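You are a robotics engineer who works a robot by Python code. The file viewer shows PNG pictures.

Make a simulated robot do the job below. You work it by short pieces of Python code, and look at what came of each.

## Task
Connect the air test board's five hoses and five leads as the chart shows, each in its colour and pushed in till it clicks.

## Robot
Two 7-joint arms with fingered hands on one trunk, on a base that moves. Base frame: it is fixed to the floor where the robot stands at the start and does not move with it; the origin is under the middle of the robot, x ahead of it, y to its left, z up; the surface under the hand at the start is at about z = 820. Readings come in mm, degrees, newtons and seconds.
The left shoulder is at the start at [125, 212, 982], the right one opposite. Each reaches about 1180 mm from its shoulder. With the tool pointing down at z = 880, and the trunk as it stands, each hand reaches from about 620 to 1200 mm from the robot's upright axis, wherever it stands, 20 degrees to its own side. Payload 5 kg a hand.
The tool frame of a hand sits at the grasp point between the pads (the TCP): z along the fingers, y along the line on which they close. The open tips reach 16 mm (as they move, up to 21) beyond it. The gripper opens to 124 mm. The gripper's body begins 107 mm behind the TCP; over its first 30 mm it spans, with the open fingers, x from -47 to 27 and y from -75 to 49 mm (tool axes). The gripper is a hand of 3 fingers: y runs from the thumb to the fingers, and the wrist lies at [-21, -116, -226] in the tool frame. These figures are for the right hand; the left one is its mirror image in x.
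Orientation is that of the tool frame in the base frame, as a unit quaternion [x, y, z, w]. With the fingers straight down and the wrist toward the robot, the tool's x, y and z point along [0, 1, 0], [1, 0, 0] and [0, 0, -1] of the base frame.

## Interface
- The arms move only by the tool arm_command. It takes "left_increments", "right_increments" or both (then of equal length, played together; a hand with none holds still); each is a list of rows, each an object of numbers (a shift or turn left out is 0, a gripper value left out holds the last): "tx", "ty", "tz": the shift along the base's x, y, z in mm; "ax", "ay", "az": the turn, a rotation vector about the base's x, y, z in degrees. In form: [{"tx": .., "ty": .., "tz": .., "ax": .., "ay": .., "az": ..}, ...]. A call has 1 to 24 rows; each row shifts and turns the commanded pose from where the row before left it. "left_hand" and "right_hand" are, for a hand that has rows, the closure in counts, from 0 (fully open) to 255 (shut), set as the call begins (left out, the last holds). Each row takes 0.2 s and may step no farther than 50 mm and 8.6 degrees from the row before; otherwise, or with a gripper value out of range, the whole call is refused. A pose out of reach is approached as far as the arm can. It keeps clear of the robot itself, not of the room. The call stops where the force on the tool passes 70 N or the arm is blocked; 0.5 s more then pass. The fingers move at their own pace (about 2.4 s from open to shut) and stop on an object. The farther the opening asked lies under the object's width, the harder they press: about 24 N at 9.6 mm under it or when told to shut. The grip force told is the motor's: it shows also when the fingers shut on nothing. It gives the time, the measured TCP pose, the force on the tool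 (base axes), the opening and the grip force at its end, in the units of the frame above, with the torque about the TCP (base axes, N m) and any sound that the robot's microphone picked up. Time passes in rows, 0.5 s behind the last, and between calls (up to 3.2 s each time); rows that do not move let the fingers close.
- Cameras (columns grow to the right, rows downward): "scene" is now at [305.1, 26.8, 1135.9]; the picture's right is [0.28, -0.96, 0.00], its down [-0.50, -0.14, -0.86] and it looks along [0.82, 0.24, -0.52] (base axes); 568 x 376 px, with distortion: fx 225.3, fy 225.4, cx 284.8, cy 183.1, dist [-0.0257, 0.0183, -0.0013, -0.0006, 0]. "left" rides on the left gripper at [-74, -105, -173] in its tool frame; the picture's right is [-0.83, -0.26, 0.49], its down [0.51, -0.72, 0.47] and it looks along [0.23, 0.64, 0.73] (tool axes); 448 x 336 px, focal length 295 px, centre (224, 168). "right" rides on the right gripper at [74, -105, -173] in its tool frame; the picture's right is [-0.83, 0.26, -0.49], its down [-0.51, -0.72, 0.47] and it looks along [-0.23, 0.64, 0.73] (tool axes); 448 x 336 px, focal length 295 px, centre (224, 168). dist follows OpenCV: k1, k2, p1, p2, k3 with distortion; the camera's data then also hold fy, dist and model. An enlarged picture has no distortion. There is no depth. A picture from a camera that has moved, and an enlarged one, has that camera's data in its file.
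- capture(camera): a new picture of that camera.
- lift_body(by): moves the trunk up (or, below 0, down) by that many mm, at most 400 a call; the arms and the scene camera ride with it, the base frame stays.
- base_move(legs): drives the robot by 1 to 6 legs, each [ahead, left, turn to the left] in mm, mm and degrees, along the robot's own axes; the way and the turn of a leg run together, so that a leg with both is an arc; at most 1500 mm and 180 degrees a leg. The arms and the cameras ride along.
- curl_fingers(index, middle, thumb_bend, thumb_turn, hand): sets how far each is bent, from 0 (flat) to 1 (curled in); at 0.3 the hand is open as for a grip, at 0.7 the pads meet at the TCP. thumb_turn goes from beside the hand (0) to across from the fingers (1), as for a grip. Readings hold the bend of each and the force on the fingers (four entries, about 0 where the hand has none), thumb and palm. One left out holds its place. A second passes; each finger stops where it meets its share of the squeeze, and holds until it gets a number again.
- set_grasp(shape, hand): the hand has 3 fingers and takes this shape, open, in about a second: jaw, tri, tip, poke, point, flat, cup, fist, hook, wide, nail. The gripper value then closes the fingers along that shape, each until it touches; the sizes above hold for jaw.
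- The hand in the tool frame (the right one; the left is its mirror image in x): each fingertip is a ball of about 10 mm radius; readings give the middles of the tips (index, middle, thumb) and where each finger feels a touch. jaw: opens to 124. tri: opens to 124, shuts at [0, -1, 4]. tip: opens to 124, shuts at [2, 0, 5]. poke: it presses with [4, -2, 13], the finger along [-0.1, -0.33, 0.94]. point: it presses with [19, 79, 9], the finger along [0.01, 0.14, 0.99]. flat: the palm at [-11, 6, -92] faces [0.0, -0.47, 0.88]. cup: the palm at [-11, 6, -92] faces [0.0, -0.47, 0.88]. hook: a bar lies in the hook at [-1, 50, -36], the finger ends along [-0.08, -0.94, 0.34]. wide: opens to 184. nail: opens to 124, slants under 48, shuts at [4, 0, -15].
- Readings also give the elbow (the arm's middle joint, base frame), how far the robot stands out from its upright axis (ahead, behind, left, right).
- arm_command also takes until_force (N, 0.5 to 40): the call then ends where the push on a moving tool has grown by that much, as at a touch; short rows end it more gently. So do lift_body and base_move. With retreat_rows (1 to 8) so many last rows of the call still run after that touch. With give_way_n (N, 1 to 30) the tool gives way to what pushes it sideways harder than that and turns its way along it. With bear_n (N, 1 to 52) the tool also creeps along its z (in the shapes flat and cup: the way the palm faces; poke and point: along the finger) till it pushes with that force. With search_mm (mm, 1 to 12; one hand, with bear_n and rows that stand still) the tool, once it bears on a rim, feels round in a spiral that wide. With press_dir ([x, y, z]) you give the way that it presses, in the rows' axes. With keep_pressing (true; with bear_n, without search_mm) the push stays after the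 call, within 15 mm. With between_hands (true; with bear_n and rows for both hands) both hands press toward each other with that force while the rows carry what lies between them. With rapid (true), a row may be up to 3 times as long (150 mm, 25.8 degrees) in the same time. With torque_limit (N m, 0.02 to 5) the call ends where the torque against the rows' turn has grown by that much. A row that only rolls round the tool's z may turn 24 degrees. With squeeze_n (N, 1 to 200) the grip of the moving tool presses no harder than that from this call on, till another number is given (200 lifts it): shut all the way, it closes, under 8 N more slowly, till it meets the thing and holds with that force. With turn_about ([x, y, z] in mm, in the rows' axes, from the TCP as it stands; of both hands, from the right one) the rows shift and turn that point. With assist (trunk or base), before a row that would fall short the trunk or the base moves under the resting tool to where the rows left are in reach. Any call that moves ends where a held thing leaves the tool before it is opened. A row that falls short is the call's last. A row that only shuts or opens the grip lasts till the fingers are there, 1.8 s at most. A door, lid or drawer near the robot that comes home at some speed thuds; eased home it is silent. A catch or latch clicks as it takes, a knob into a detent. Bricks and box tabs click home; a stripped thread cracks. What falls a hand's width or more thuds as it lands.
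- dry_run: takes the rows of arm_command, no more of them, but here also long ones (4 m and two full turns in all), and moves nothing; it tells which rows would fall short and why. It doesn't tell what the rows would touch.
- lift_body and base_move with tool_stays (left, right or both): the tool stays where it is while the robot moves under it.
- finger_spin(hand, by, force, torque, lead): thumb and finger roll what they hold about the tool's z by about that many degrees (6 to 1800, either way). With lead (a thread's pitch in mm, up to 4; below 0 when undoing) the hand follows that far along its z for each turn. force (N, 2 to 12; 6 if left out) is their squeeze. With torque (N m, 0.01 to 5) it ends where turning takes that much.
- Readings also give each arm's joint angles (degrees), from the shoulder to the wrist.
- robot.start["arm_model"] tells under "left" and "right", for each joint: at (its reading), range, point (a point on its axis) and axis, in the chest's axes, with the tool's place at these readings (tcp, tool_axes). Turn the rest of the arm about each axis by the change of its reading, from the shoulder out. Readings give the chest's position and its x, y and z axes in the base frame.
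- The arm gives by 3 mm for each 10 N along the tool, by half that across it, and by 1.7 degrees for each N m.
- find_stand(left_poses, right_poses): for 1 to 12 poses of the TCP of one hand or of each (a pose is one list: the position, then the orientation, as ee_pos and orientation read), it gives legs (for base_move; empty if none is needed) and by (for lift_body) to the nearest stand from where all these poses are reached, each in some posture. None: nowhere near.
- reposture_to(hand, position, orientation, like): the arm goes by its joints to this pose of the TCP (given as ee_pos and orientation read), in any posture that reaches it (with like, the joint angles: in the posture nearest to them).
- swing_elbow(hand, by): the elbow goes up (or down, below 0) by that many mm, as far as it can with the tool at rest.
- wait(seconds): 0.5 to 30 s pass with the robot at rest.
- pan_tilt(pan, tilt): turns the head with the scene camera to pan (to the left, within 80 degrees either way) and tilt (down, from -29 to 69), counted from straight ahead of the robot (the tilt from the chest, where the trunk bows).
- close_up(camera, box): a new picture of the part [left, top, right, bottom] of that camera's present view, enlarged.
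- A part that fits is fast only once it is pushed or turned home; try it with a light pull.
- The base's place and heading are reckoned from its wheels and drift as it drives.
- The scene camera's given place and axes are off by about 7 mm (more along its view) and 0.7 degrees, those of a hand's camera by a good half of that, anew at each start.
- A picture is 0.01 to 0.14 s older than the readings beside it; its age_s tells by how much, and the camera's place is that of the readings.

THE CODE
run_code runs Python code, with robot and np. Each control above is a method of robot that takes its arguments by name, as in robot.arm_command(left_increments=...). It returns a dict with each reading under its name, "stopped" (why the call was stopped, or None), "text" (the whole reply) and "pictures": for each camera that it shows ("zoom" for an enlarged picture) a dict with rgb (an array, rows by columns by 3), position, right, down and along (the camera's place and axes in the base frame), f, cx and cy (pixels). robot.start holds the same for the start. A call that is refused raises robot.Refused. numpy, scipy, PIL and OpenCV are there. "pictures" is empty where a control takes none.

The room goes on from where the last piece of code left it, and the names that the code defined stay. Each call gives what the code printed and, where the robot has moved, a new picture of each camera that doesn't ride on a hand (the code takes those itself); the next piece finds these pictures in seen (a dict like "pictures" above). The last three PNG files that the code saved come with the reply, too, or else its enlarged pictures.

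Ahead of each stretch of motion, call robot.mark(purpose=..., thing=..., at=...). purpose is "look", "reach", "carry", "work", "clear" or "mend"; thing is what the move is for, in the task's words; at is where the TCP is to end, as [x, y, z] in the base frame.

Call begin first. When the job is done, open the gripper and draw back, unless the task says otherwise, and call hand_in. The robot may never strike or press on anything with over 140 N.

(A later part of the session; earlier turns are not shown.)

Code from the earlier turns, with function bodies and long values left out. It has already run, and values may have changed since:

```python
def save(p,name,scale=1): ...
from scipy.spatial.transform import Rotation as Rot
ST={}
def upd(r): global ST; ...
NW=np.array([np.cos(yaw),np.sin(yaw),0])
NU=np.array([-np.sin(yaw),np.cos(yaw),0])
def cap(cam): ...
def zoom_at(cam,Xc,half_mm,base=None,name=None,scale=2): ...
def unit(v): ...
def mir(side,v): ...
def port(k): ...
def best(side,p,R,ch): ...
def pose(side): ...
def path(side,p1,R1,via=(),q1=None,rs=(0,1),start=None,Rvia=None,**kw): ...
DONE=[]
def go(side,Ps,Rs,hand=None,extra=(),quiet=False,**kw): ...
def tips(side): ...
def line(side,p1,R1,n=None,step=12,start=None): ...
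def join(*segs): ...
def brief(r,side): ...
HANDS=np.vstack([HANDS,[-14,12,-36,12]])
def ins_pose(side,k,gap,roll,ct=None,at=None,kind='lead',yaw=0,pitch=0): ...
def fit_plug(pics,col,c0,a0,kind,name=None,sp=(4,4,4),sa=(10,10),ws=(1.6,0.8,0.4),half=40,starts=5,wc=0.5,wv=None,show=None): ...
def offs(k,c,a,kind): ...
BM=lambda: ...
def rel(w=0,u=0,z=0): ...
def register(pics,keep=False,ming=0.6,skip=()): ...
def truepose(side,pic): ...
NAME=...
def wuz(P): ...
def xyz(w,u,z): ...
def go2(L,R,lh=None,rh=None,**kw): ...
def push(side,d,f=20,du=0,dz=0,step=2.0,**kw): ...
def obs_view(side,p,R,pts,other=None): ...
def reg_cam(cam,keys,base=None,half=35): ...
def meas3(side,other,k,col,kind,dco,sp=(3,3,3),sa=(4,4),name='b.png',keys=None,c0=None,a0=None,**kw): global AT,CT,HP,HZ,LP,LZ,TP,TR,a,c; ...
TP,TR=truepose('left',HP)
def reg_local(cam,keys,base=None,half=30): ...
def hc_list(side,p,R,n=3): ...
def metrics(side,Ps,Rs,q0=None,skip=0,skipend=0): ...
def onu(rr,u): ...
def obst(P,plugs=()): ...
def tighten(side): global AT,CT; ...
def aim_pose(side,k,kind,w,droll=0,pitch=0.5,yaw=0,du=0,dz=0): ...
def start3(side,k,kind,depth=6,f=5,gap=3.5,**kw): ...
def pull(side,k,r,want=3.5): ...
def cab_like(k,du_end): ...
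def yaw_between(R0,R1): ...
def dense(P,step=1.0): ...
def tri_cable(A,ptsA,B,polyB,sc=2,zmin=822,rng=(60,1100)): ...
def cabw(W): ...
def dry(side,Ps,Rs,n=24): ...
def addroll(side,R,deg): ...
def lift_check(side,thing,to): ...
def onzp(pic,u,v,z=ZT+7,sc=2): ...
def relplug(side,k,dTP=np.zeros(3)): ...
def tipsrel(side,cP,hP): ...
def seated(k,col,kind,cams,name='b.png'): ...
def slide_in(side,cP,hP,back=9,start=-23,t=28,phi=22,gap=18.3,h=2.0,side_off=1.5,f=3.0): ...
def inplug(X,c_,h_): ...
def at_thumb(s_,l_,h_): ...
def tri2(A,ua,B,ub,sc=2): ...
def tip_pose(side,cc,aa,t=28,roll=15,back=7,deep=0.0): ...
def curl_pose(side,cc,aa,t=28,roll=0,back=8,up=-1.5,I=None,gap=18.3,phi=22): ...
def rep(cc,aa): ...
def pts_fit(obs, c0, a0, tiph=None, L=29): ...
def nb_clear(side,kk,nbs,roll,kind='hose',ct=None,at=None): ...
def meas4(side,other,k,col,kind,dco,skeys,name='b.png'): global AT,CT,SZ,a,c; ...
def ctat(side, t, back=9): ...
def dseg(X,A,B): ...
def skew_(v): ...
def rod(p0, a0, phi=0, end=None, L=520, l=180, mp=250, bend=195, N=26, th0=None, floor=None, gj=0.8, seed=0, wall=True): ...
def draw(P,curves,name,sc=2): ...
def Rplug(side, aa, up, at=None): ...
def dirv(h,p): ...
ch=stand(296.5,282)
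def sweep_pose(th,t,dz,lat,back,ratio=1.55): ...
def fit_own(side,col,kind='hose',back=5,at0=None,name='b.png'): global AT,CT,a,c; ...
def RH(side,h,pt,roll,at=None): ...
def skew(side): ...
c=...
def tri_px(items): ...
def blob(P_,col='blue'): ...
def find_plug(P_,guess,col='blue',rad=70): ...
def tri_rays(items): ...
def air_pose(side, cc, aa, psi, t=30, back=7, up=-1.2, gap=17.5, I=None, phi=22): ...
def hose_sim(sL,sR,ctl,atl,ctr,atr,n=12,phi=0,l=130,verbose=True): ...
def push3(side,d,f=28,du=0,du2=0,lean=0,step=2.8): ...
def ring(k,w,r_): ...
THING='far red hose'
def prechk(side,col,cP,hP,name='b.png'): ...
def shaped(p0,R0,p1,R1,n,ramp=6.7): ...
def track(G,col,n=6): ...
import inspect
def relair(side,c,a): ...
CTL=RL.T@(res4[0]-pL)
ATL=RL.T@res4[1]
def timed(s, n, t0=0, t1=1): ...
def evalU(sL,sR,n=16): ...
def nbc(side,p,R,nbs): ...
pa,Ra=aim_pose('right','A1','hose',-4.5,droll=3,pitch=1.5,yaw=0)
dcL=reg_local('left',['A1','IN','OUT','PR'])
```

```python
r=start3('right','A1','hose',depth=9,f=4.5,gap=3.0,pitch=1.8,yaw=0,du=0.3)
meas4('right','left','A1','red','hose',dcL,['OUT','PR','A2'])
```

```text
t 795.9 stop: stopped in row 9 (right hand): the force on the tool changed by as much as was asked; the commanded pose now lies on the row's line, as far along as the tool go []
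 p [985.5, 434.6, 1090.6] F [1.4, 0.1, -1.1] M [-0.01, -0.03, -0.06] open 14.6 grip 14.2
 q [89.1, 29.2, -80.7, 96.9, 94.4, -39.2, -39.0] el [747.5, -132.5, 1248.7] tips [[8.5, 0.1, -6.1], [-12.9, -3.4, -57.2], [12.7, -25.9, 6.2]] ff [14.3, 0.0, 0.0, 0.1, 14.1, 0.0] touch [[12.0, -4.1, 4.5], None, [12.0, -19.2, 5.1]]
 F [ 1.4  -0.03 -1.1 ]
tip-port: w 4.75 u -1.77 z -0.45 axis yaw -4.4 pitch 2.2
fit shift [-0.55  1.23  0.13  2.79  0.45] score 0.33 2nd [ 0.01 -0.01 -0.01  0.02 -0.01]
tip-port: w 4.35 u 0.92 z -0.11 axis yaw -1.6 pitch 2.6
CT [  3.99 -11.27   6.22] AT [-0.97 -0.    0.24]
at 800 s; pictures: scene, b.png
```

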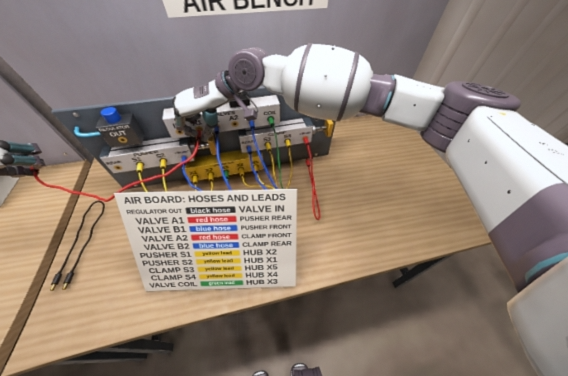

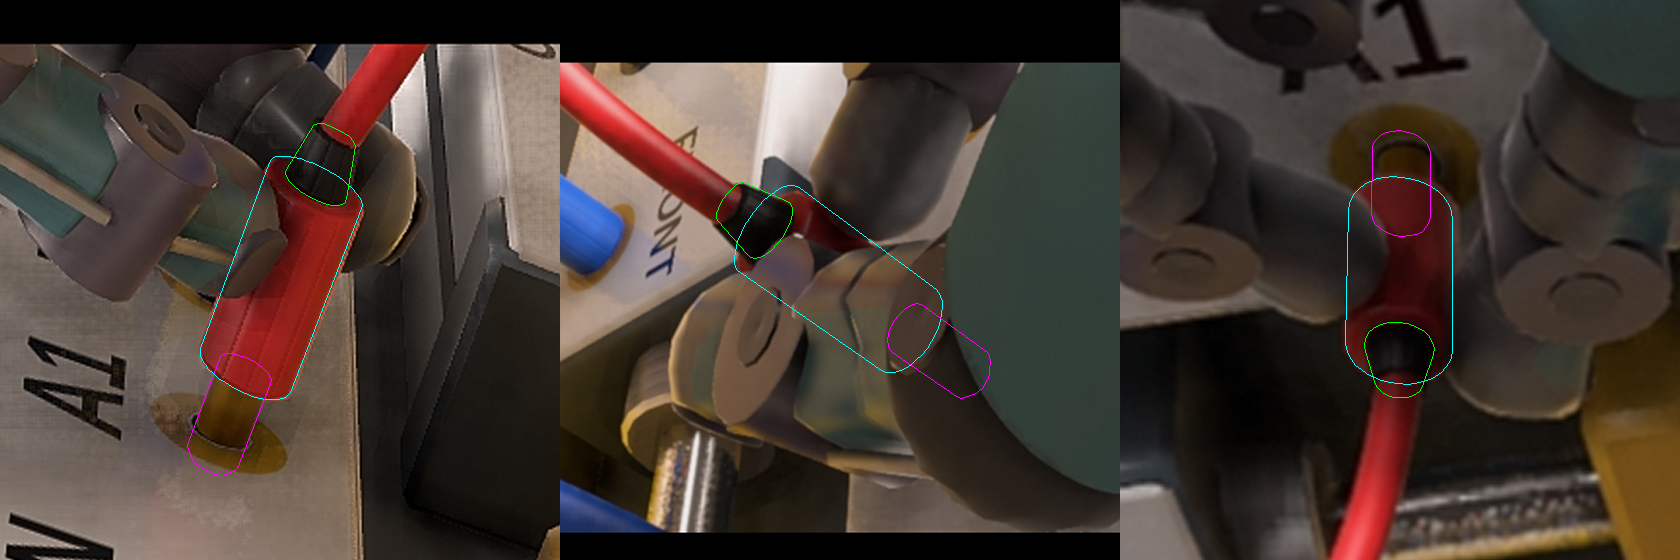

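```python
p,R=TP,TR; T=np.array([TP+TR@np.array(t) for t in ST['right_fingertips']]); ax=unit(T[0]-T[2]); mid=(T[0]+T[2])/2; ax=ax*np.sign(np.cross(ax,NW)@(-R[:,2]))
print(ax@BM(), (mid-c)@BM())
for lean in (0,5,8,12):
    dR=Rot.from_rotvec(ax*np.radians(lean)).as_matrix()
    pe=mid+dR@(p-mid)+NW*10.5; print(lean,hc_list('right',pe,dR@R),nbc('right',pe,dR@R,['B1']))
print('now',hc_list('right',TP,TR))
z=zoom_at('left',port('A1')-NW*15+np.array([0,0,25.]),60,name='a.png')
```

```text
[-0.03 -0.72 -0.69] [-8.11 -2.67  3.37]
0 [(13, -1.8), (17, -1.5), (11, 10.4)] {'B1': (13, 11)}
5 [(13, -0.3), (17, 0.9), (11, 13.9)] {'B1': (13, 11)}
8 [(13, 0.6), (17, 2.3), (12, 14.2)] {'B1': (13, 11)}
12 [(13, 1.8), (17, 4.3), (12, 14.5)] {'B1': (13, 11)}
now [(13, 7.0), (17, 9.0), (11, 20.9)]
at 800 s; pictures: a.png
```

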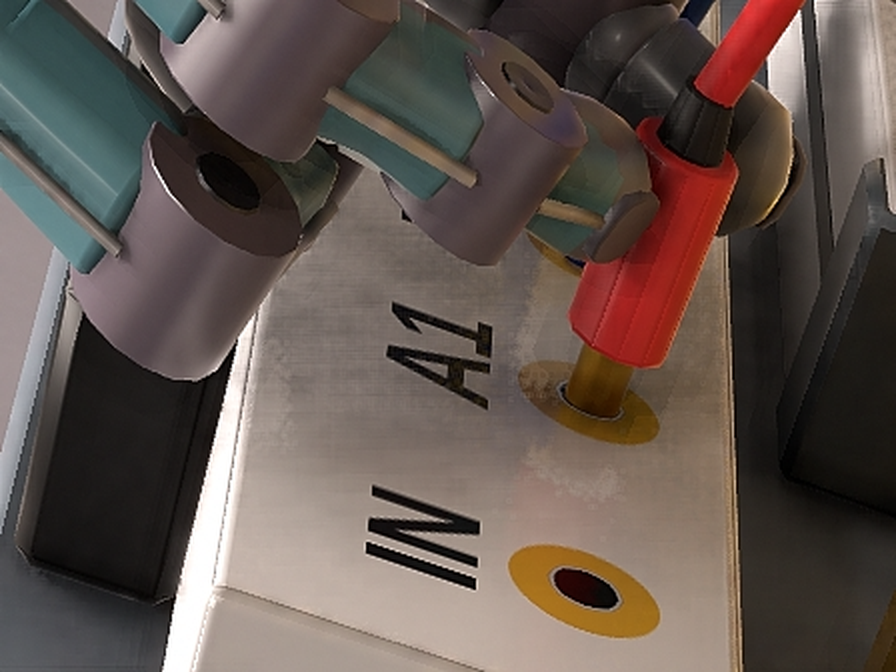

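```python
def push4(side,d,rv,f=28,du=0,du2=0,step=2.8,nl=4):
    n=max(1,int(np.ceil(abs(d)/step))); p,R=pose(side); T=np.array(tips(side)); mid=(T[0]+T[2])/2
    rws=[rel(0.5,du,0)]
    for i in range(n):
        x=dict(rel(d/n,du2/n,0)); v=np.array(rv)/nl if i<nl else np.zeros(3); x.update(ax=v[0],ay=v[1],az=v[2]); rws.append(x)
    r=robot.arm_command(**{side+'_increments':rws},until_force=f,turn_about=list(mid-p)); upd(r)
    print('stop',r['stopped'] and r['stopped'][:60],[l for l in r['text'].split('\n') if 'heard' in l],'F(wuz)',np.array(r[side+'_force'])@BM(),'open',r[side+'_opening'],'grip',r[side+'_grip_force'],'tips',r[side+'_fingertips'][::2],'ff',r[side+'_finger forces'],r.get(side+'_touch'))
    return r
rv=ax*6-NU*5
dR=Rot.from_rotvec(np.radians(rv)).as_matrix(); pe=mid+dR@(TP-mid)+NW*10.5; hc=hc_list('right',pe,dR@TR); print(hc,nbc('right',pe,dR@TR,['B1']))
if hc[0][1]>2.5:
    robot.mark(purpose='work',thing=THING+' into '+NAME['A1'],at=[float(x) for x in pe.round()])
    r=push4('right',21,rv,f=27,du=-0.4,du2=-1)
    z=zoom_at('left',port('A1')-NW*15+np.array([0,0,15.]),50,name='a.png')
```

```text
[(13, 4.4), (17, 5.6), (11, 16.8)] {'B1': (12, 11)}
stop None [] F(wuz) [-13.63   0.34   1.9 ] open 15.2 grip 15.3 tips [[7.9, 0.9, -5.1], [18.9, -26.2, 5.0]] ff [15.3, 0.0, 0.1, 0.0, 14.9, 0.1] [[12.9, -3.8, 5.3], None, [18.9, -17.6, 3.8]]
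at 803 s; pictures: scene, a.png
```

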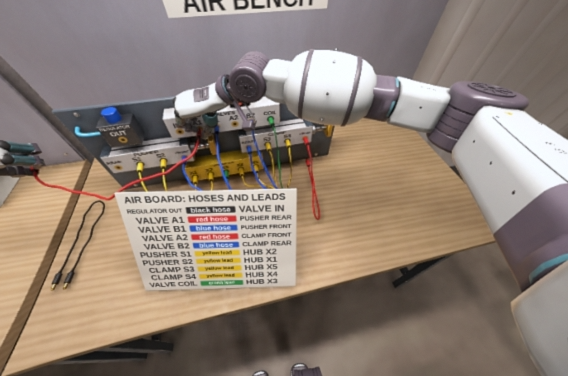

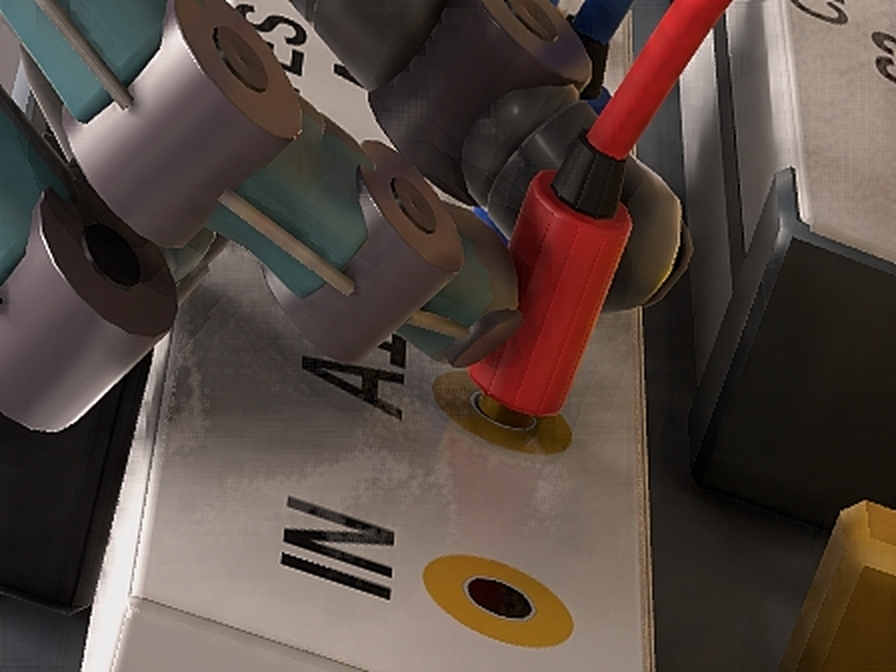

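```python
dcL=reg_local('left',['IN','OUT','PR']); dcS=reg_local('scene',['OUT','PR','A2'])
pics=[]
for cam,dc in (('left',dcL),('scene',dcS)):
    z=zoom_at(cam,port('A1')-NW*18,35); z['dc']=dc; pics.append(z)
cc,aa=fit_plug(pics,'red',port('A1')-NW*18.5,NW,'hose','b.png',sp=(3,0.7,0.7),sa=(4,4)); offs('A1',cc,aa,'hose')
print([((t-cc)@BM()).round(1) for t in tips('right')], hc_list('right',*pose('right')))
```

```text
reg left ['IN', 'OUT', 'PR'] [ 1.11  0.1  -0.99  0.02  0.12 -0.06] rms 0.35
reg scene ['OUT', 'PR', 'OUT', 'PR', 'A2'] [-0.05  0.38 -0.26  0.01  0.    0.02] rms 0.39
fit shift [ 0.1   1.22 -0.91 -1.36  1.78] score 0.40 2nd [ 0.02 -0.   -0.    0.01 -0.06]
tip-port: w 10.58 u 0.53 z -0.01 axis yaw -1.4 pitch 1.8
[array([ 1.4,  7.2, 14.8]), array([ -3.1, -13.3,  67. ]), array([ -4.8, -14.4,  -6.5])] [(17, 0.8), (13, 2.2), (11, 11.8)]
at 803 s; pictures: b.png
```

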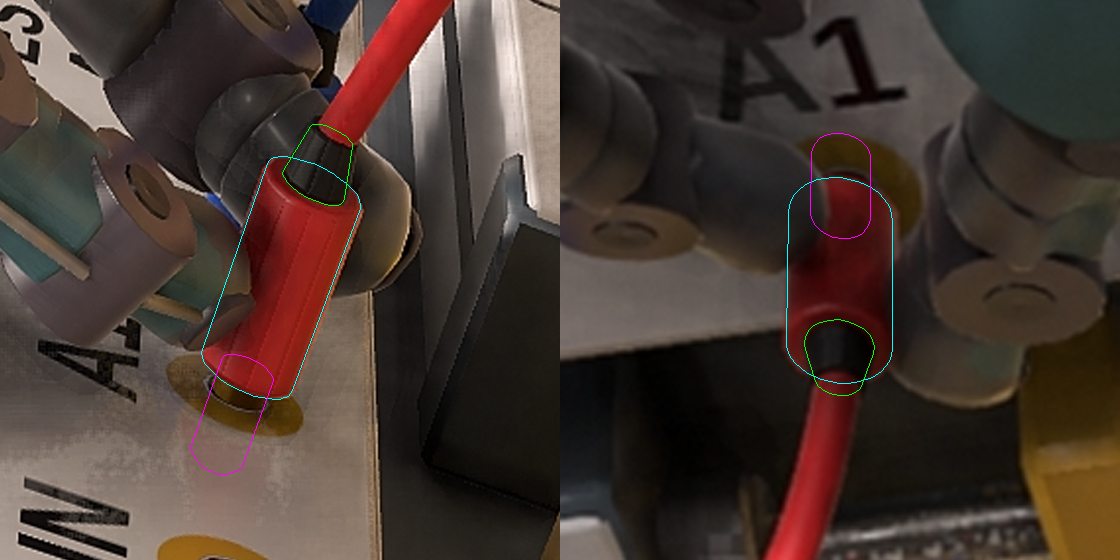

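```python
p,R=pose('right'); print('cur roll-ish',(R[:,1]@BM()).round(2),(R[:,2]@BM()).round(2))
for t in (25,30):
  for roll in (0,5,10,15,22):
    pt,Rt,ctt,att=tip_pose('right',cc,NW,t=t,roll=roll,back=8.5)
    b=best('right',pt,Rt,ch); m=metrics('right',*line('right',pt,Rt,4))
    print(t,roll,hc_list('right',pt+NW*4.5,Rt),nbc('right',pt+NW*4.5,Rt,['B1']),round(np.degrees(np.linalg.norm(Rot.from_matrix(Rt@R.T).as_rotvec()))),((pt-p)@BM()).round(),round(m['mend']))
```

```text
cur roll-ish [0.03 0.95 0.3 ] [ 0.44  0.25 -0.86]
25 0 [(13, 11.8), (17, 15.1), (11, 25.2)] {'B1': (17, 11)} 17 [-20.  -6.  -9.] 43
25 5 [(13, 11.8), (17, 15.1), (11, 25.2)] {'B1': (13, 11)} 12 [-20.  -6.  -9.] 42
25 10 [(13, 11.8), (17, 15.1), (11, 25.2)] {'B1': (8, 11)} 7 [-20.  -6.  -9.] 42
25 15 [(13, 11.9), (17, 15.1), (11, 25.2)] {'B1': (4, 11)} 3 [-20.  -7.  -9.] 42
25 22 [(13, 12.4), (17, 15.1), (11, 25.2)] {'B1': (-1, 11)} 5 [-20.  -7.  -9.] 42
30 0 [(13, 15.7), (17, 18.9), (11, 28.1)] {'B1': (15, 11)} 18 [-20.  -6.  -9.] 40
30 5 [(13, 15.7), (17, 18.9), (11, 28.1)] {'B1': (11, 11)} 13 [-20.  -6.  -9.] 40
30 10 [(13, 15.7), (17, 18.9), (11, 28.1)] {'B1': (7, 11)} 8 [-20.  -6.  -9.] 39
30 15 [(13, 15.7), (17, 18.9), (11, 28.1)] {'B1': (3, 11)} 5 [-20.  -7.  -9.] 39
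30 22 [(13, 16.1), (17, 18.9), (11, 28.1)] {'B1': (-2, 11)} 6 [-20.  -7.  -9.] 39
at 803 s; pictures: none, as the robot has not moved
```

```python
pt,Rt,ctt,att=tip_pose('right',cc,NW,t=26,roll=7,back=8.5)
robot.mark(purpose='mend',thing='far red hose plug at VALVE A1: regrip after the pads slid',at=[float(x) for x in pt.round()])
r=push('right',-6.5,f=25,step=3.3)
p,R=pose('right')
s=join((np.array([p,p-NW*0.5,p-NW*1.5]),np.array([R]*3)),line('right',pt,Rt,4,start=(p-NW*1.5,R)))
r=go('right',*s,hand=190,until_force=6)
pics=[]
for cam,dc in (('left',dcL),('scene',dcS)):
    z=zoom_at(cam,port('A1')-NW*18,45); z['dc']=dc; pics.append(z)
cc,aa=fit_plug(pics,'red',port('A1')-NW*18.5,NW,'hose','b.png',sp=(3,0.7,0.7),sa=(4,4)); offs('A1',cc,aa,'hose')
print([((t-cc)@BM()).round(1) for t in tips('right')])
```

```text
stop None [] F(wuz) [-2.73  0.85  0.1 ] M [0.02, 0.05, -0.02] open 15.1 grip 15.1 p [999.5, 432.5, 1095.9] tips [7.9, 0.9, -5.1] [19.0, -24.8, 5.4] ff [15.3, 0.0, 0.0, 0.0, 14.2, 0.1]
t 806.0 stop:  []
 p [982.1, 426.4, 1083.6] F [0.2, -0.5, 0.1] M [0.03, -0.01, -0.01] open 30.5 grip 0.0
 q [93.2, 29.3, -85.9, 102.8, 74.9, -40.6, -26.6] el [752.3, -132.3, 1276.5] tips [[0.1, 25.6, 4.8], [-12.9, -3.4, -57.2], [-0.4, -26.3, 3.9]] ff [0.1, 0.0, 0.1, 0.0, 0.0, 0.0] touch None
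fit shift [-1.11  0.9  -0.73 -1.16  2.58] score 0.32 2nd [ 0.    0.01 -0.01  0.02  0.02]
tip-port: w 9.36 u 0.31 z 0.57 axis yaw -1.2 pitch 2.6
[array([-4.7, 26.7,  0.7]), array([-20.6,  -9.8,  57.9]), array([ -4.7, -24.9,  -4.9])]
at 806 s; pictures: scene, b.png
```

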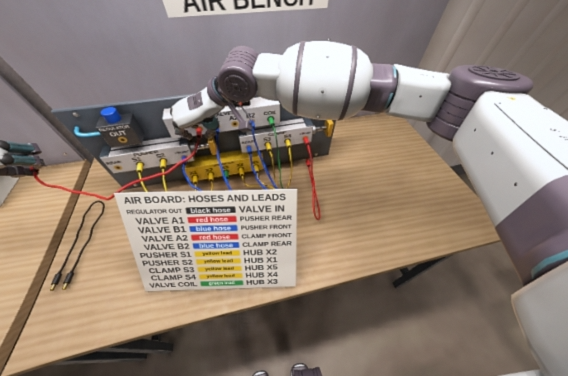

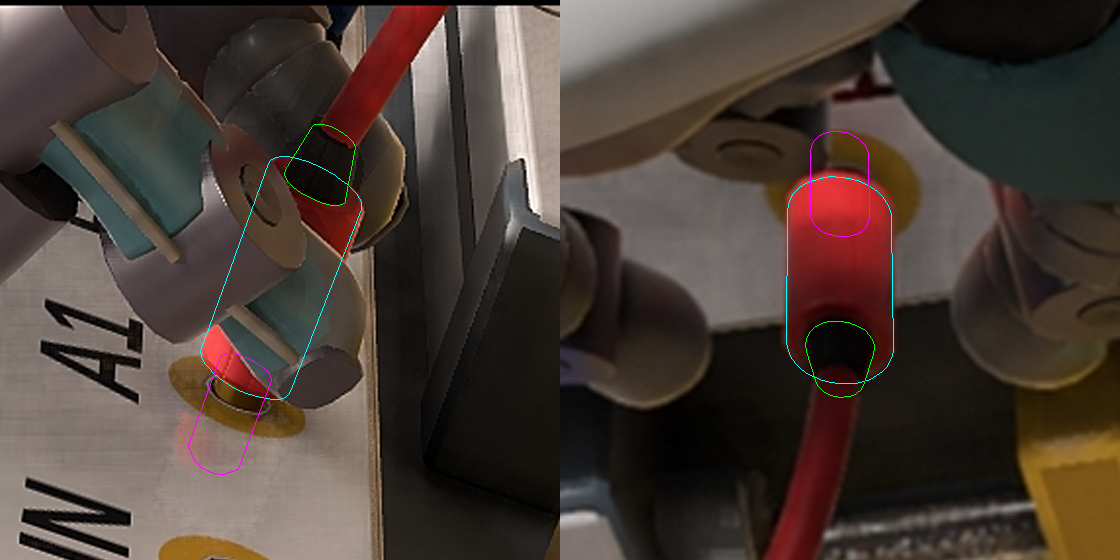

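```python
r=upd(robot.arm_command(right_increments=[rel(-2.3,-0.7,1.9)]))
r=upd(robot.arm_command(right_increments=[rel(0,0,0)],right_hand=255)); brief(r,'right')
print([((t-cc)@BM()).round(1) for t in tips('right')], np.array(r['right_force'])@BM())
```

```text
t 808.3 stop:  []
 p [979.6, 424.1, 1086.1] F [2.3, -1.2, 0.8] M [0.05, 0.0, -0.13] open 9.1 grip 23.5
 q [93.3, 29.6, -85.7, 103.2, 74.7, -40.8, -26.3] el [748.8, -134.8, 1277.6] tips [[4.2, 13.5, 5.5], [-12.4, -5.1, -64.5], [-0.6, -15.2, 2.8]] ff [20.8, 0.0, 0.0, 0.0, 22.6, 0.0] touch [[4.0, 7.3, 4.4], None, [-0.2, -8.1, 3.8]]
[array([-10.7,  13. ,  -0.7]), array([-27. , -14.5,  66.4]), array([ -7.8, -16.1,   0.1])] [ 2.18 -1.4   0.8 ]
at 808 s; pictures: scene
```

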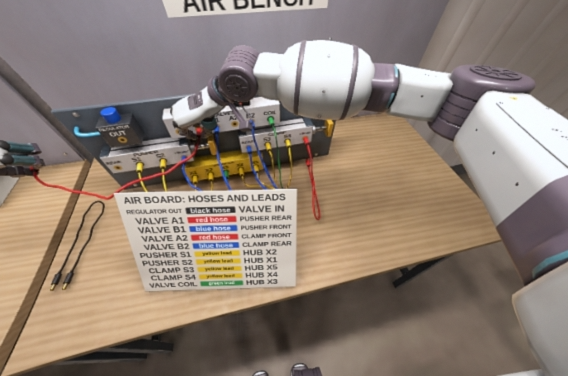

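```python
robot.mark(purpose='work',thing=THING+' into '+NAME['A1'],at=[float(x) for x in (pose('right')[0]+NW*10).round()])
r=push('right',19,f=26,du=0.6,step=2.8)
pics=[]
for cam,dc in (('left',dcL),('scene',dcS)):
    z=zoom_at(cam,port('A1')-NW*16,40); z['dc']=dc; pics.append(z)
cc,aa=fit_plug(pics,'red',port('A1')-NW*15,NW,'hose','b.png',sp=(3,0.7,0.7),sa=(4,4)); offs('A1',cc,aa,'hose')
print([((t-cc)@BM()).round(1) for t in tips('right')])
```

```text
stop None ['heard: snap'] F(wuz) [-21.81  -3.53   0.8 ] M [-0.07, 0.12, 0.05] open 9.3 grip 23.7 p [989.1, 426.9, 1087.5] tips [6.6, 12.6, 5.5] [3.7, -16.1, 3.7] ff [22.4, 0.1, 0.0, 0.0, 26.9, 0.0]
fit shift [ 0.    0.63  0.7  -2.41  1.39] score 0.28 2nd [-0.04  0.05  0.03  0.47  0.11]
tip-port: w 13.97 u -0.59 z 1.40 axis yaw -2.4 pitch 1.4
[array([-7.9, 14.4, -2. ]), array([-23.8, -11.3,  73.1]), array([ -6.1, -14.4,  -2.7])]
at 810 s; pictures: scene, b.png
```

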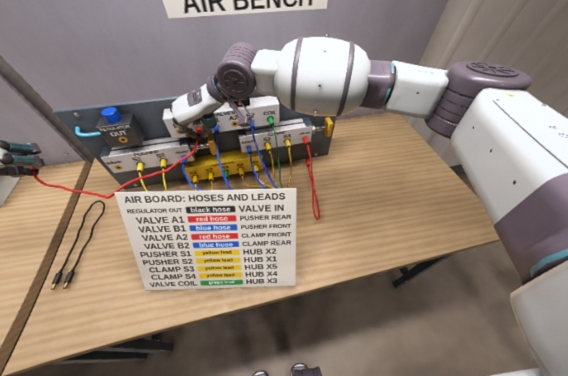

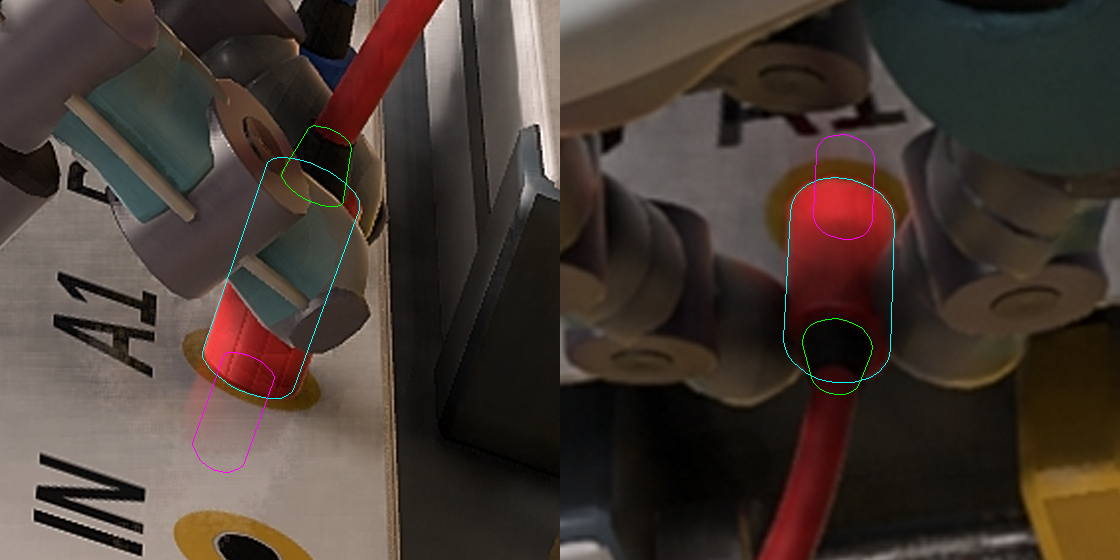

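```python
dcL=reg_local('left',['IN','OUT','PR']); dcS=reg_local('scene',['OUT','PR','A2'])
seated('A1','red','hose',[('left',dcL),('scene',dcS)])
z=zoom_at('left',port('A1')-NW*8,25,name='a.png')
```

```text
reg left ['IN', 'OUT', 'PR'] [ 1.34  0.8  -0.72 -0.02  0.1  -0.01] rms 0.15
reg scene ['OUT', 'PR', 'OUT', 'PR', 'A2'] [ 0.05  0.3  -0.36 -0.    0.01  0.01] rms 0.60
fit shift [ 0.57  0.7   0.09 -2.33  1.46] score 0.28 2nd [-0.02  0.03  0.    0.17  0.02]
A1 tip-port: w 15.04 u -0.48 z 0.83 axis yaw -2.3 pitch 1.5
at 810 s; pictures: b.png, a.png
```

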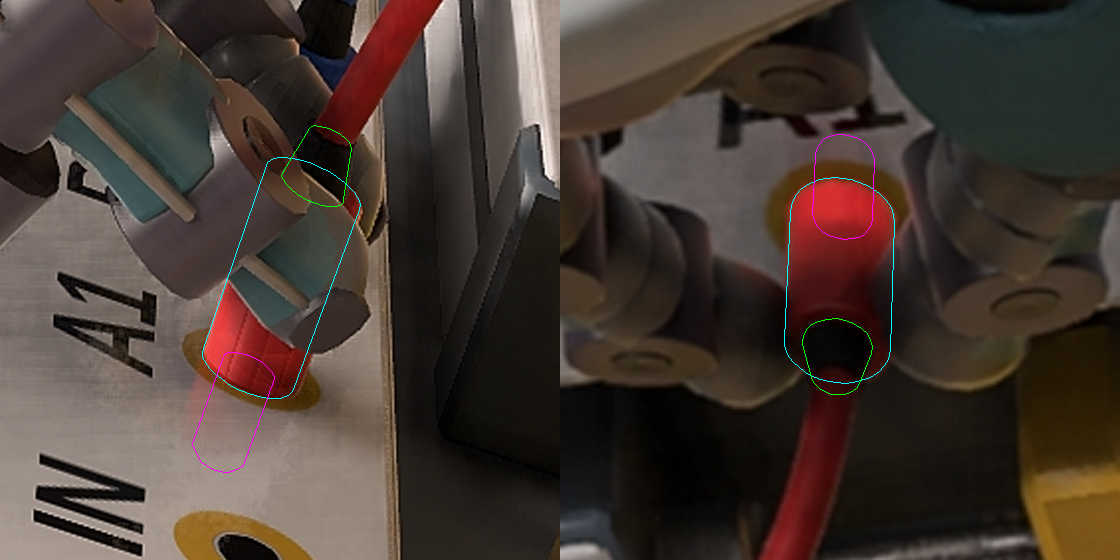

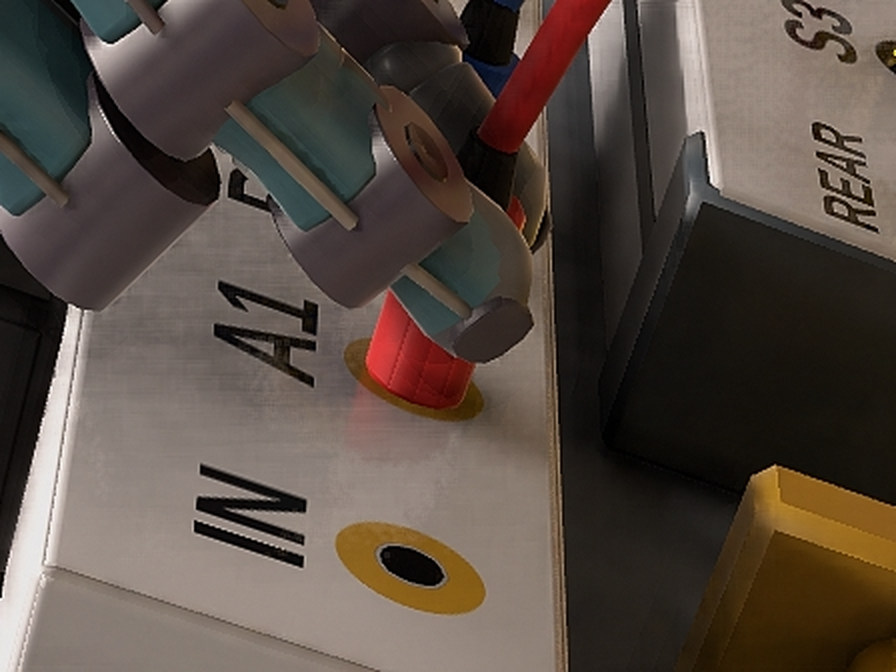

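```python
r=pull('right','A1',r,want=3)
dcL=reg_local('left',['IN','OUT','PR']); dcS=reg_local('scene',['OUT','PR','A2'])
seated('A1','red','hose',[('left',dcL),('scene',dcS)])
```

```text
stop None [] F(wuz) [ 1.96 -0.48  1.6 ] M [0.04, -0.02, -0.09] open 9.0 grip 23.7 p [985.7, 425.9, 1086.1] tips [5.0, 13.4, 5.0] [1.0, -15.7, 2.6] ff [22.7, 0.0, 0.0, 0.0, 23.6, 0.0]
reg left ['IN', 'OUT', 'PR'] [ 1.18  0.39 -0.37 -0.    0.05 -0.07] rms 0.17
reg scene ['OUT', 'PR', 'OUT', 'PR', 'A2'] [-0.    0.15 -0.33 -0.01  0.   -0.01] rms 0.17
fit shift [ 0.52  0.27 -0.31 -0.83  2.45] score 0.28 2nd [-0.   -0.02 -0.01  0.05 -0.08]
A1 tip-port: w 14.99 u -0.15 z 0.93 axis yaw -0.8 pitch 2.5
at 812 s; pictures: scene, b.png
```

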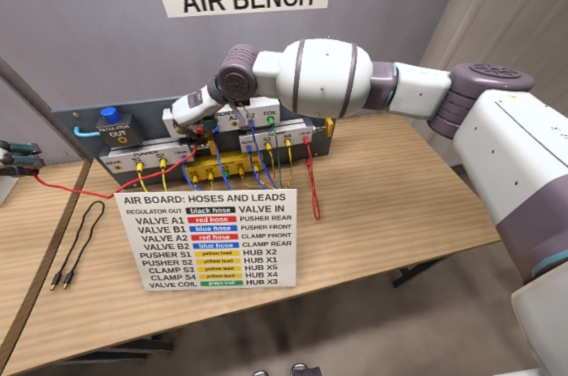

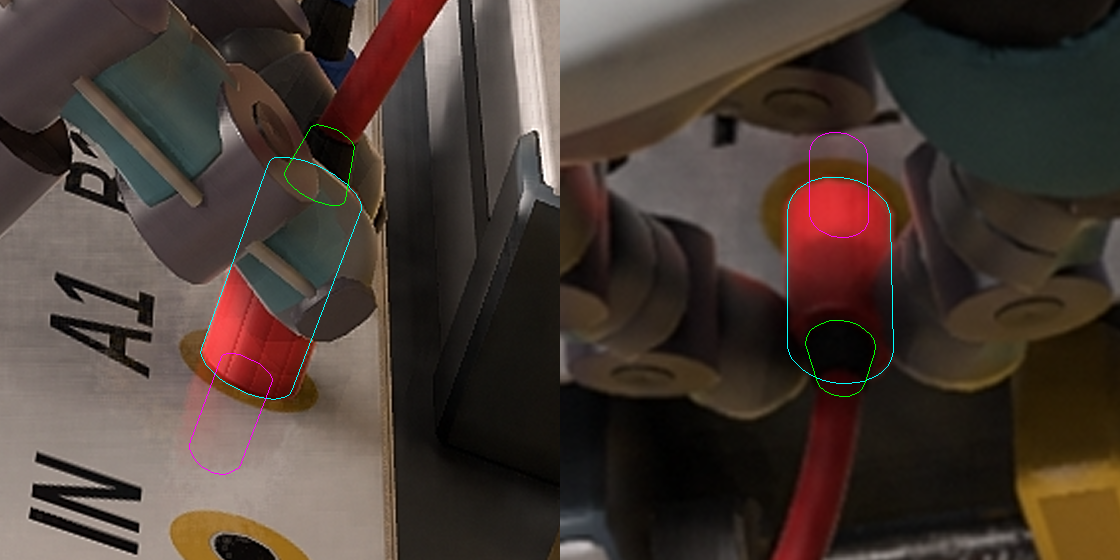

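```python
DONE.append('A1')
pL,RL=pose('left'); cc=pL+RL@CTL
Z1=zoom_at('right',cc,45); Z2=zoom_at('scene',cc,45); Z3=zoom_at('left',cc,45)
cq,aq=fit_plug([Z1,Z2,Z3],'red',cc,RL@ATL,'hose','b.png',sp=(4,4,4),sa=(8,8)); print(RL.T@(cq-pL),RL.T@aq,CTL,ATL, ST['left_opening'],ST['left_grip_force'],skew('left'))
```

```text
fit shift [-1.94  3.08 -2.85  7.05  4.68] score 0.22 2nd [-2.17 -4.3   1.13  1.85  0.26]
[ -5.99 -13.88   5.72] [ 0.84 -0.25  0.49] [ -2.73 -10.62   5.43] [ 0.8  -0.15  0.59] 11.3 21.1 -10.399999999999999
at 812 s; pictures: b.png
```

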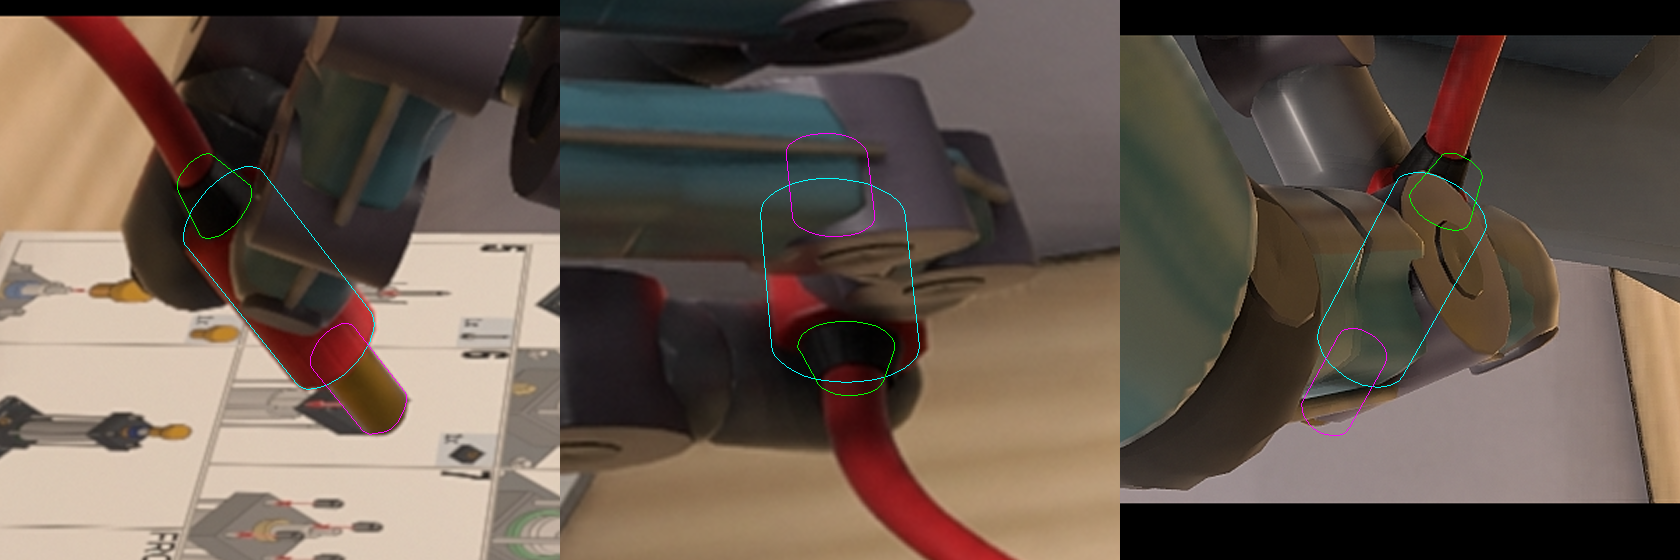

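```python
CTL=np.array([-4,-11.5,5.]); ATL=unit(np.array([0.84,-0.25,0.49]))
for roll in (8,12,16):
    p2,R2=ins_pose('left','PR',15,roll,ct=CTL,at=ATL,kind='hose')
    sL=path('left',p2,R2,via=[xyz(-56,670,1030)],vmax=25); m=metrics('left',*sL)
    p3,R3=ins_pose('left','PR',-15,roll,ct=CTL,at=ATL,kind='hose'); m3=metrics('left',*line('left',p3,R3,3,start=(p2,R2)),m['q'])
    print(roll,wuz(p2).round(),round(m['cl']),round(m['m']),m['n'],round(m3['mend']),nb_clear('left','PR',['S1'],roll,'hose',CTL,ATL))
p,R=pose('right'); pr2=p-R[:,2]*42-NW*8-R[:,1]*2
print(wuz(pr2),obs_view('right',pr2,R,[port('PR')-NW*20,port('OUT'),port('IN')],other=None))
```

```text
8 [-46. 602. 989.] 29 17 9 39 ({'S1': (19, 12)}, {'board': (12, 11), 'chart': (117, 8)})
12 [-46. 602. 990.] 32 17 9 33 ({'S1': (22, 12)}, {'board': (12, 11), 'chart': (118, 8)})
16 [-46. 603. 990.] 35 17 9 26 ({'S1': (26, 12)}, {'board': (13, 11), 'chart': (119, 8)})
[ -49.55  332.06 1123.14] [(190, 113, 'occ41', 'd501', 'az66', 'el-29'), (244, 123, 'occ15', 'd414', 'az60', 'el-20'), (229, 213, 'occ-5', 'd302', 'az43', 'el-29')]
at 812 s; pictures: none, as the robot has not moved
```

```python
p2,R2=ins_pose('left','PR',15,13,ct=CTL,at=ATL,kind='hose')
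sL=path('left',p2,R2,via=[xyz(-57,670,1030)],vmax=25)
n=len(sL[0])-1
p,R=pose('right'); pr1=p+NW*1.0; pr2=pr1-R[:,2]*42-NW*9-R[:,1]*2
sR=join((np.array([p,pr1,pr1,pr1]),np.array([R]*4)),line('right',pr2,R,n-3,start=(pr1,R)))
robot.mark(purpose='carry',thing='far red hose to PUSHER REAR (right hand clears VALVE A1)',at=[float(x) for x in p2.round()])
r=go2(sL,sR,rh=186)
side='left'; k='PR'; CT,AT=CTL.copy(),ATL.copy()
dcR=reg_local('right',['PR','OUT'])
save(cap('right'),'a.png',2); save(cap('left'),'c.png',2)
```

```text
t 813.9 stop:  []
 p [937.9, 686.7, 989.0] F [0.6, -1.0, 0.7] M [-0.03, -0.03, 0.02] open 11.3 grip 20.8
 q [81.9, 77.8, -85.2, 98.2, 132.7, -46.0, -114.3] el [448.9, 950.5, 1303.8] tips [[-7.8, 1.7, -2.9], [12.5, -3.9, -57.0], [-18.2, -21.3, 5.1]] ff [20.9, 0.0, 0.0, 0.1, 21.0, 0.0] touch [[-10.9, -2.6, -1.5], None, [-16.3, -16.7, 2.2]]
t 813.9 stop:  []
 p [958.9, 416.6, 1122.5] F [-0.6, -0.1, -0.5] M [0.03, -0.04, -0.01] open 33.5 grip 0.0
 q [95.9, 31.4, -85.0, 107.4, 75.4, -42.9, -23.2] el [746.9, -148.0, 1298.7] tips [[0.8, 27.2, 4.5], [-12.8, -4.1, -57.7], [-0.4, -27.7, 4.0]] ff [0.1, 0.0, 0.0, 0.0, 0.0, 0.0] touch None
reg right ['PR', 'OUT'] [ 0.04 -1.06 -0.22  0.03 -0.   -0.07] rms 0.38
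at 814 s; pictures: scene, a.png, c.png
```

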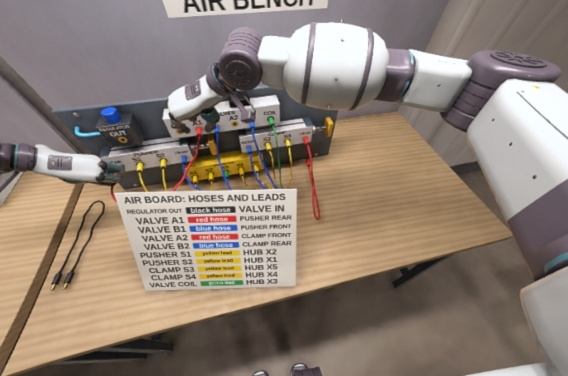

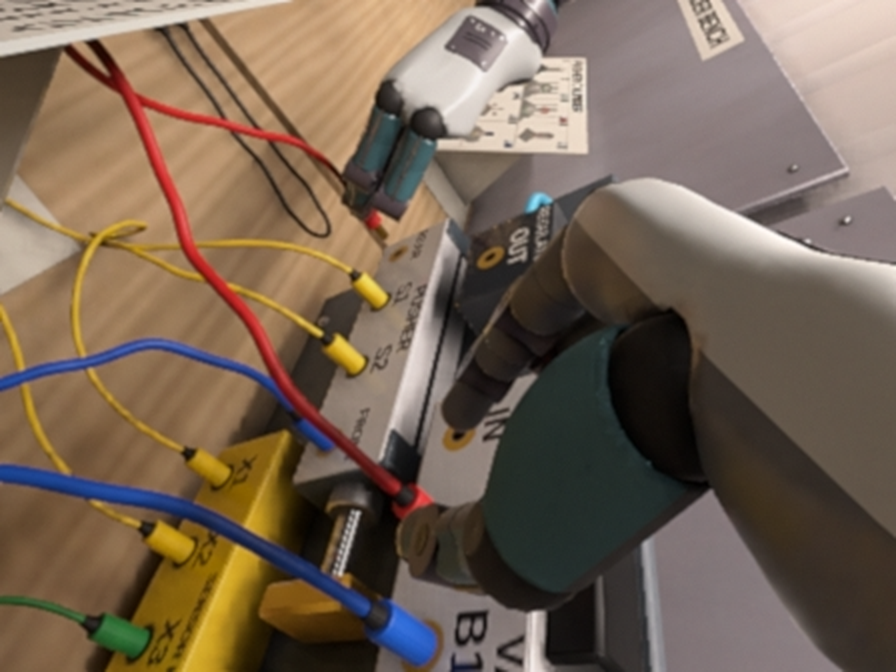

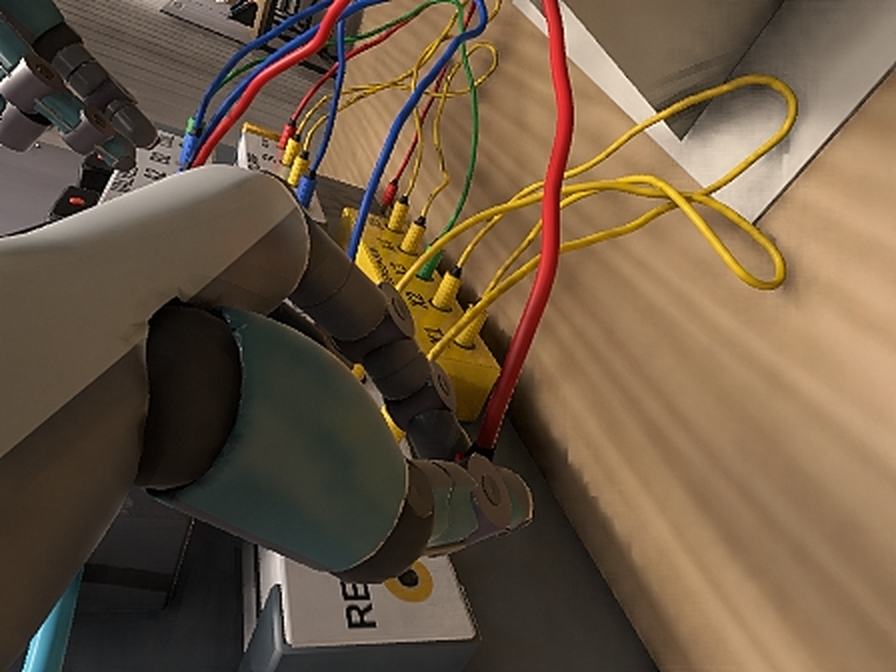

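```python
meas3('left','right','PR','red','hose',dcR,name='a.png')
meas4('left','right','PR','red','hose',dcR,['OUT','A2'])
```

```text
reg left ['PR', 'PR'] [ 1.28 -0.18  0.15  0.01  0.06 -0.02] rms 0.25
true-read [-0.73  0.14 -1.37]
fit shift [-0.87  1.08  0.31  4.38 -1.59] score 0.27 2nd [ 0.04  0.01 -0.03  0.01 -0.02]
tip-port: w -17.54 u 4.38 z -2.54 axis yaw 4.6 pitch -1.4
CT [ -4.75 -12.3    4.1 ] AT [ 0.81 -0.32  0.5 ]
tip-port: w -17.78 u 2.79 z -1.29 axis yaw 2.9 pitch 0.7
fit shift [ 0.34  0.73 -0.13  1.77 -2.12] score 0.20 2nd [-0.1  -0.05  0.02 -0.02 -0.02]
tip-port: w -17.53 u 4.43 z -2.49 axis yaw 4.7 pitch -1.4
CT [ -4.74 -12.36   4.06] AT [ 0.81 -0.32  0.5 ]
at 814 s; pictures: a.png, b.png
```

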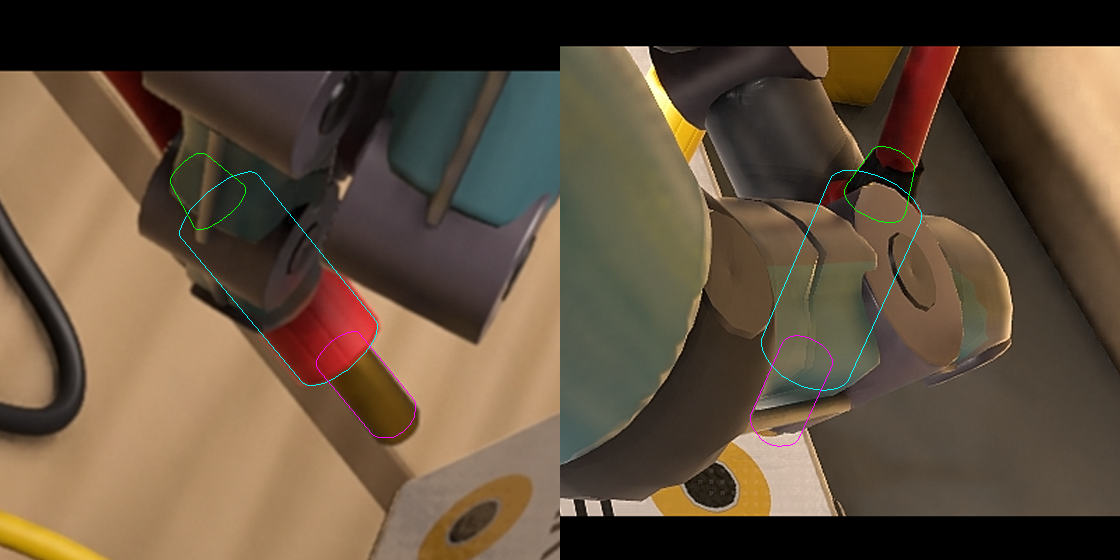

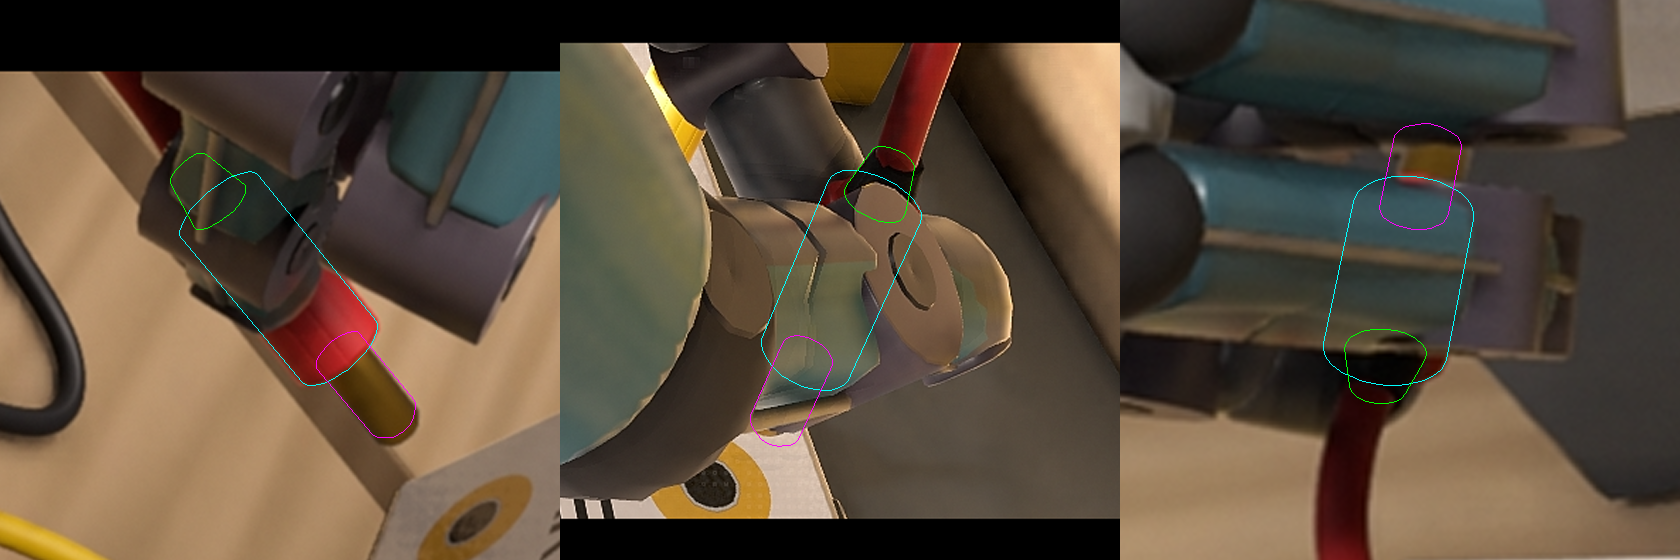

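```python
meas3('left','right','PR','red','hose',dcR,name='a.png',sp=(2,2,2),sa=(2,2),c0=TP+TR@np.array([-4.5,-11.6,4.5]),a0=TR@unit(np.array([0.83,-0.27,0.49])))
pa,Ra=aim_pose('left','PR','hose',-5,droll=0,pitch=0.5,yaw=0)
print(hc_list('left',*aim_pose('left','PR','hose',15,droll=0,pitch=0.5,yaw=0)))
robot.mark(purpose='carry',thing='far red hose to PUSHER REAR',at=[float(x) for x in pa.round()])
r=go('left',*line('left',pa,Ra,3,start=(TP,TR)),until_force=4)
dcR=reg_local('right',['PR','OUT'])
meas3('left','right','PR','red','hose',dcR,name='b.png')
z=zoom_at('left',port('PR')-NW*8,22,name='c.png')
```

```text
reg left ['PR', 'PR'] [ 1.29 -0.16  0.14  0.01  0.06 -0.02] rms 0.85
true-read [-0.72  0.17 -1.38]
fit shift [-0.46  0.14  0.25  1.37  0.96] score 0.26 2nd [ 0.04 -0.03  0.08  0.14 -0.15]
tip-port: w -17.70 u 2.78 z -1.32 axis yaw 2.8 pitch 0.8
CT [ -4.76 -11.54   4.  ] AT [ 0.83 -0.29  0.47]
[(11, 9.9), (17, 13.9), (13, 19.2)]
t 814.9 stop:  []
 p [950.1, 686.4, 992.0] F [0.0, 0.0, 0.0] M [0.01, -0.02, 0.05] open 11.3 grip 21.1
 q [82.0, 75.6, -84.2, 94.7, 134.3, -50.3, -117.1] el [465.8, 945.3, 1300.1] tips [[-7.8, 1.7, -2.9], [12.5, -3.9, -57.0], [-18.2, -21.3, 5.1]] ff [20.9, 0.0, 0.0, 0.1, 21.0, 0.0] touch [[-11.2, -3.3, -0.8], None, [-16.0, -17.1, 3.5]]
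reg right ['PR', 'OUT'] [-0.47 -0.75 -0.08  0.04 -0.05 -0.04] rms 0.20
reg left ['PR', 'PR'] [ 0.17  0.4  -0.15 -0.02  0.01 -0.  ] rms 1.59
true-read [ 0.24  0.45 -0.21]
fit shift [-0.98 -0.82 -2.26  1.82 -2.2 ] score 0.28 2nd [-0.08 -0.06  0.02 -0.15  0.2 ]
tip-port: w -4.97 u -0.05 z -0.81 axis yaw 1.5 pitch -1.8
CT [ -6.57 -10.67   5.65] AT [ 0.81 -0.32  0.5 ]
at 815 s; pictures: scene, a.png, b.png, c.png
```

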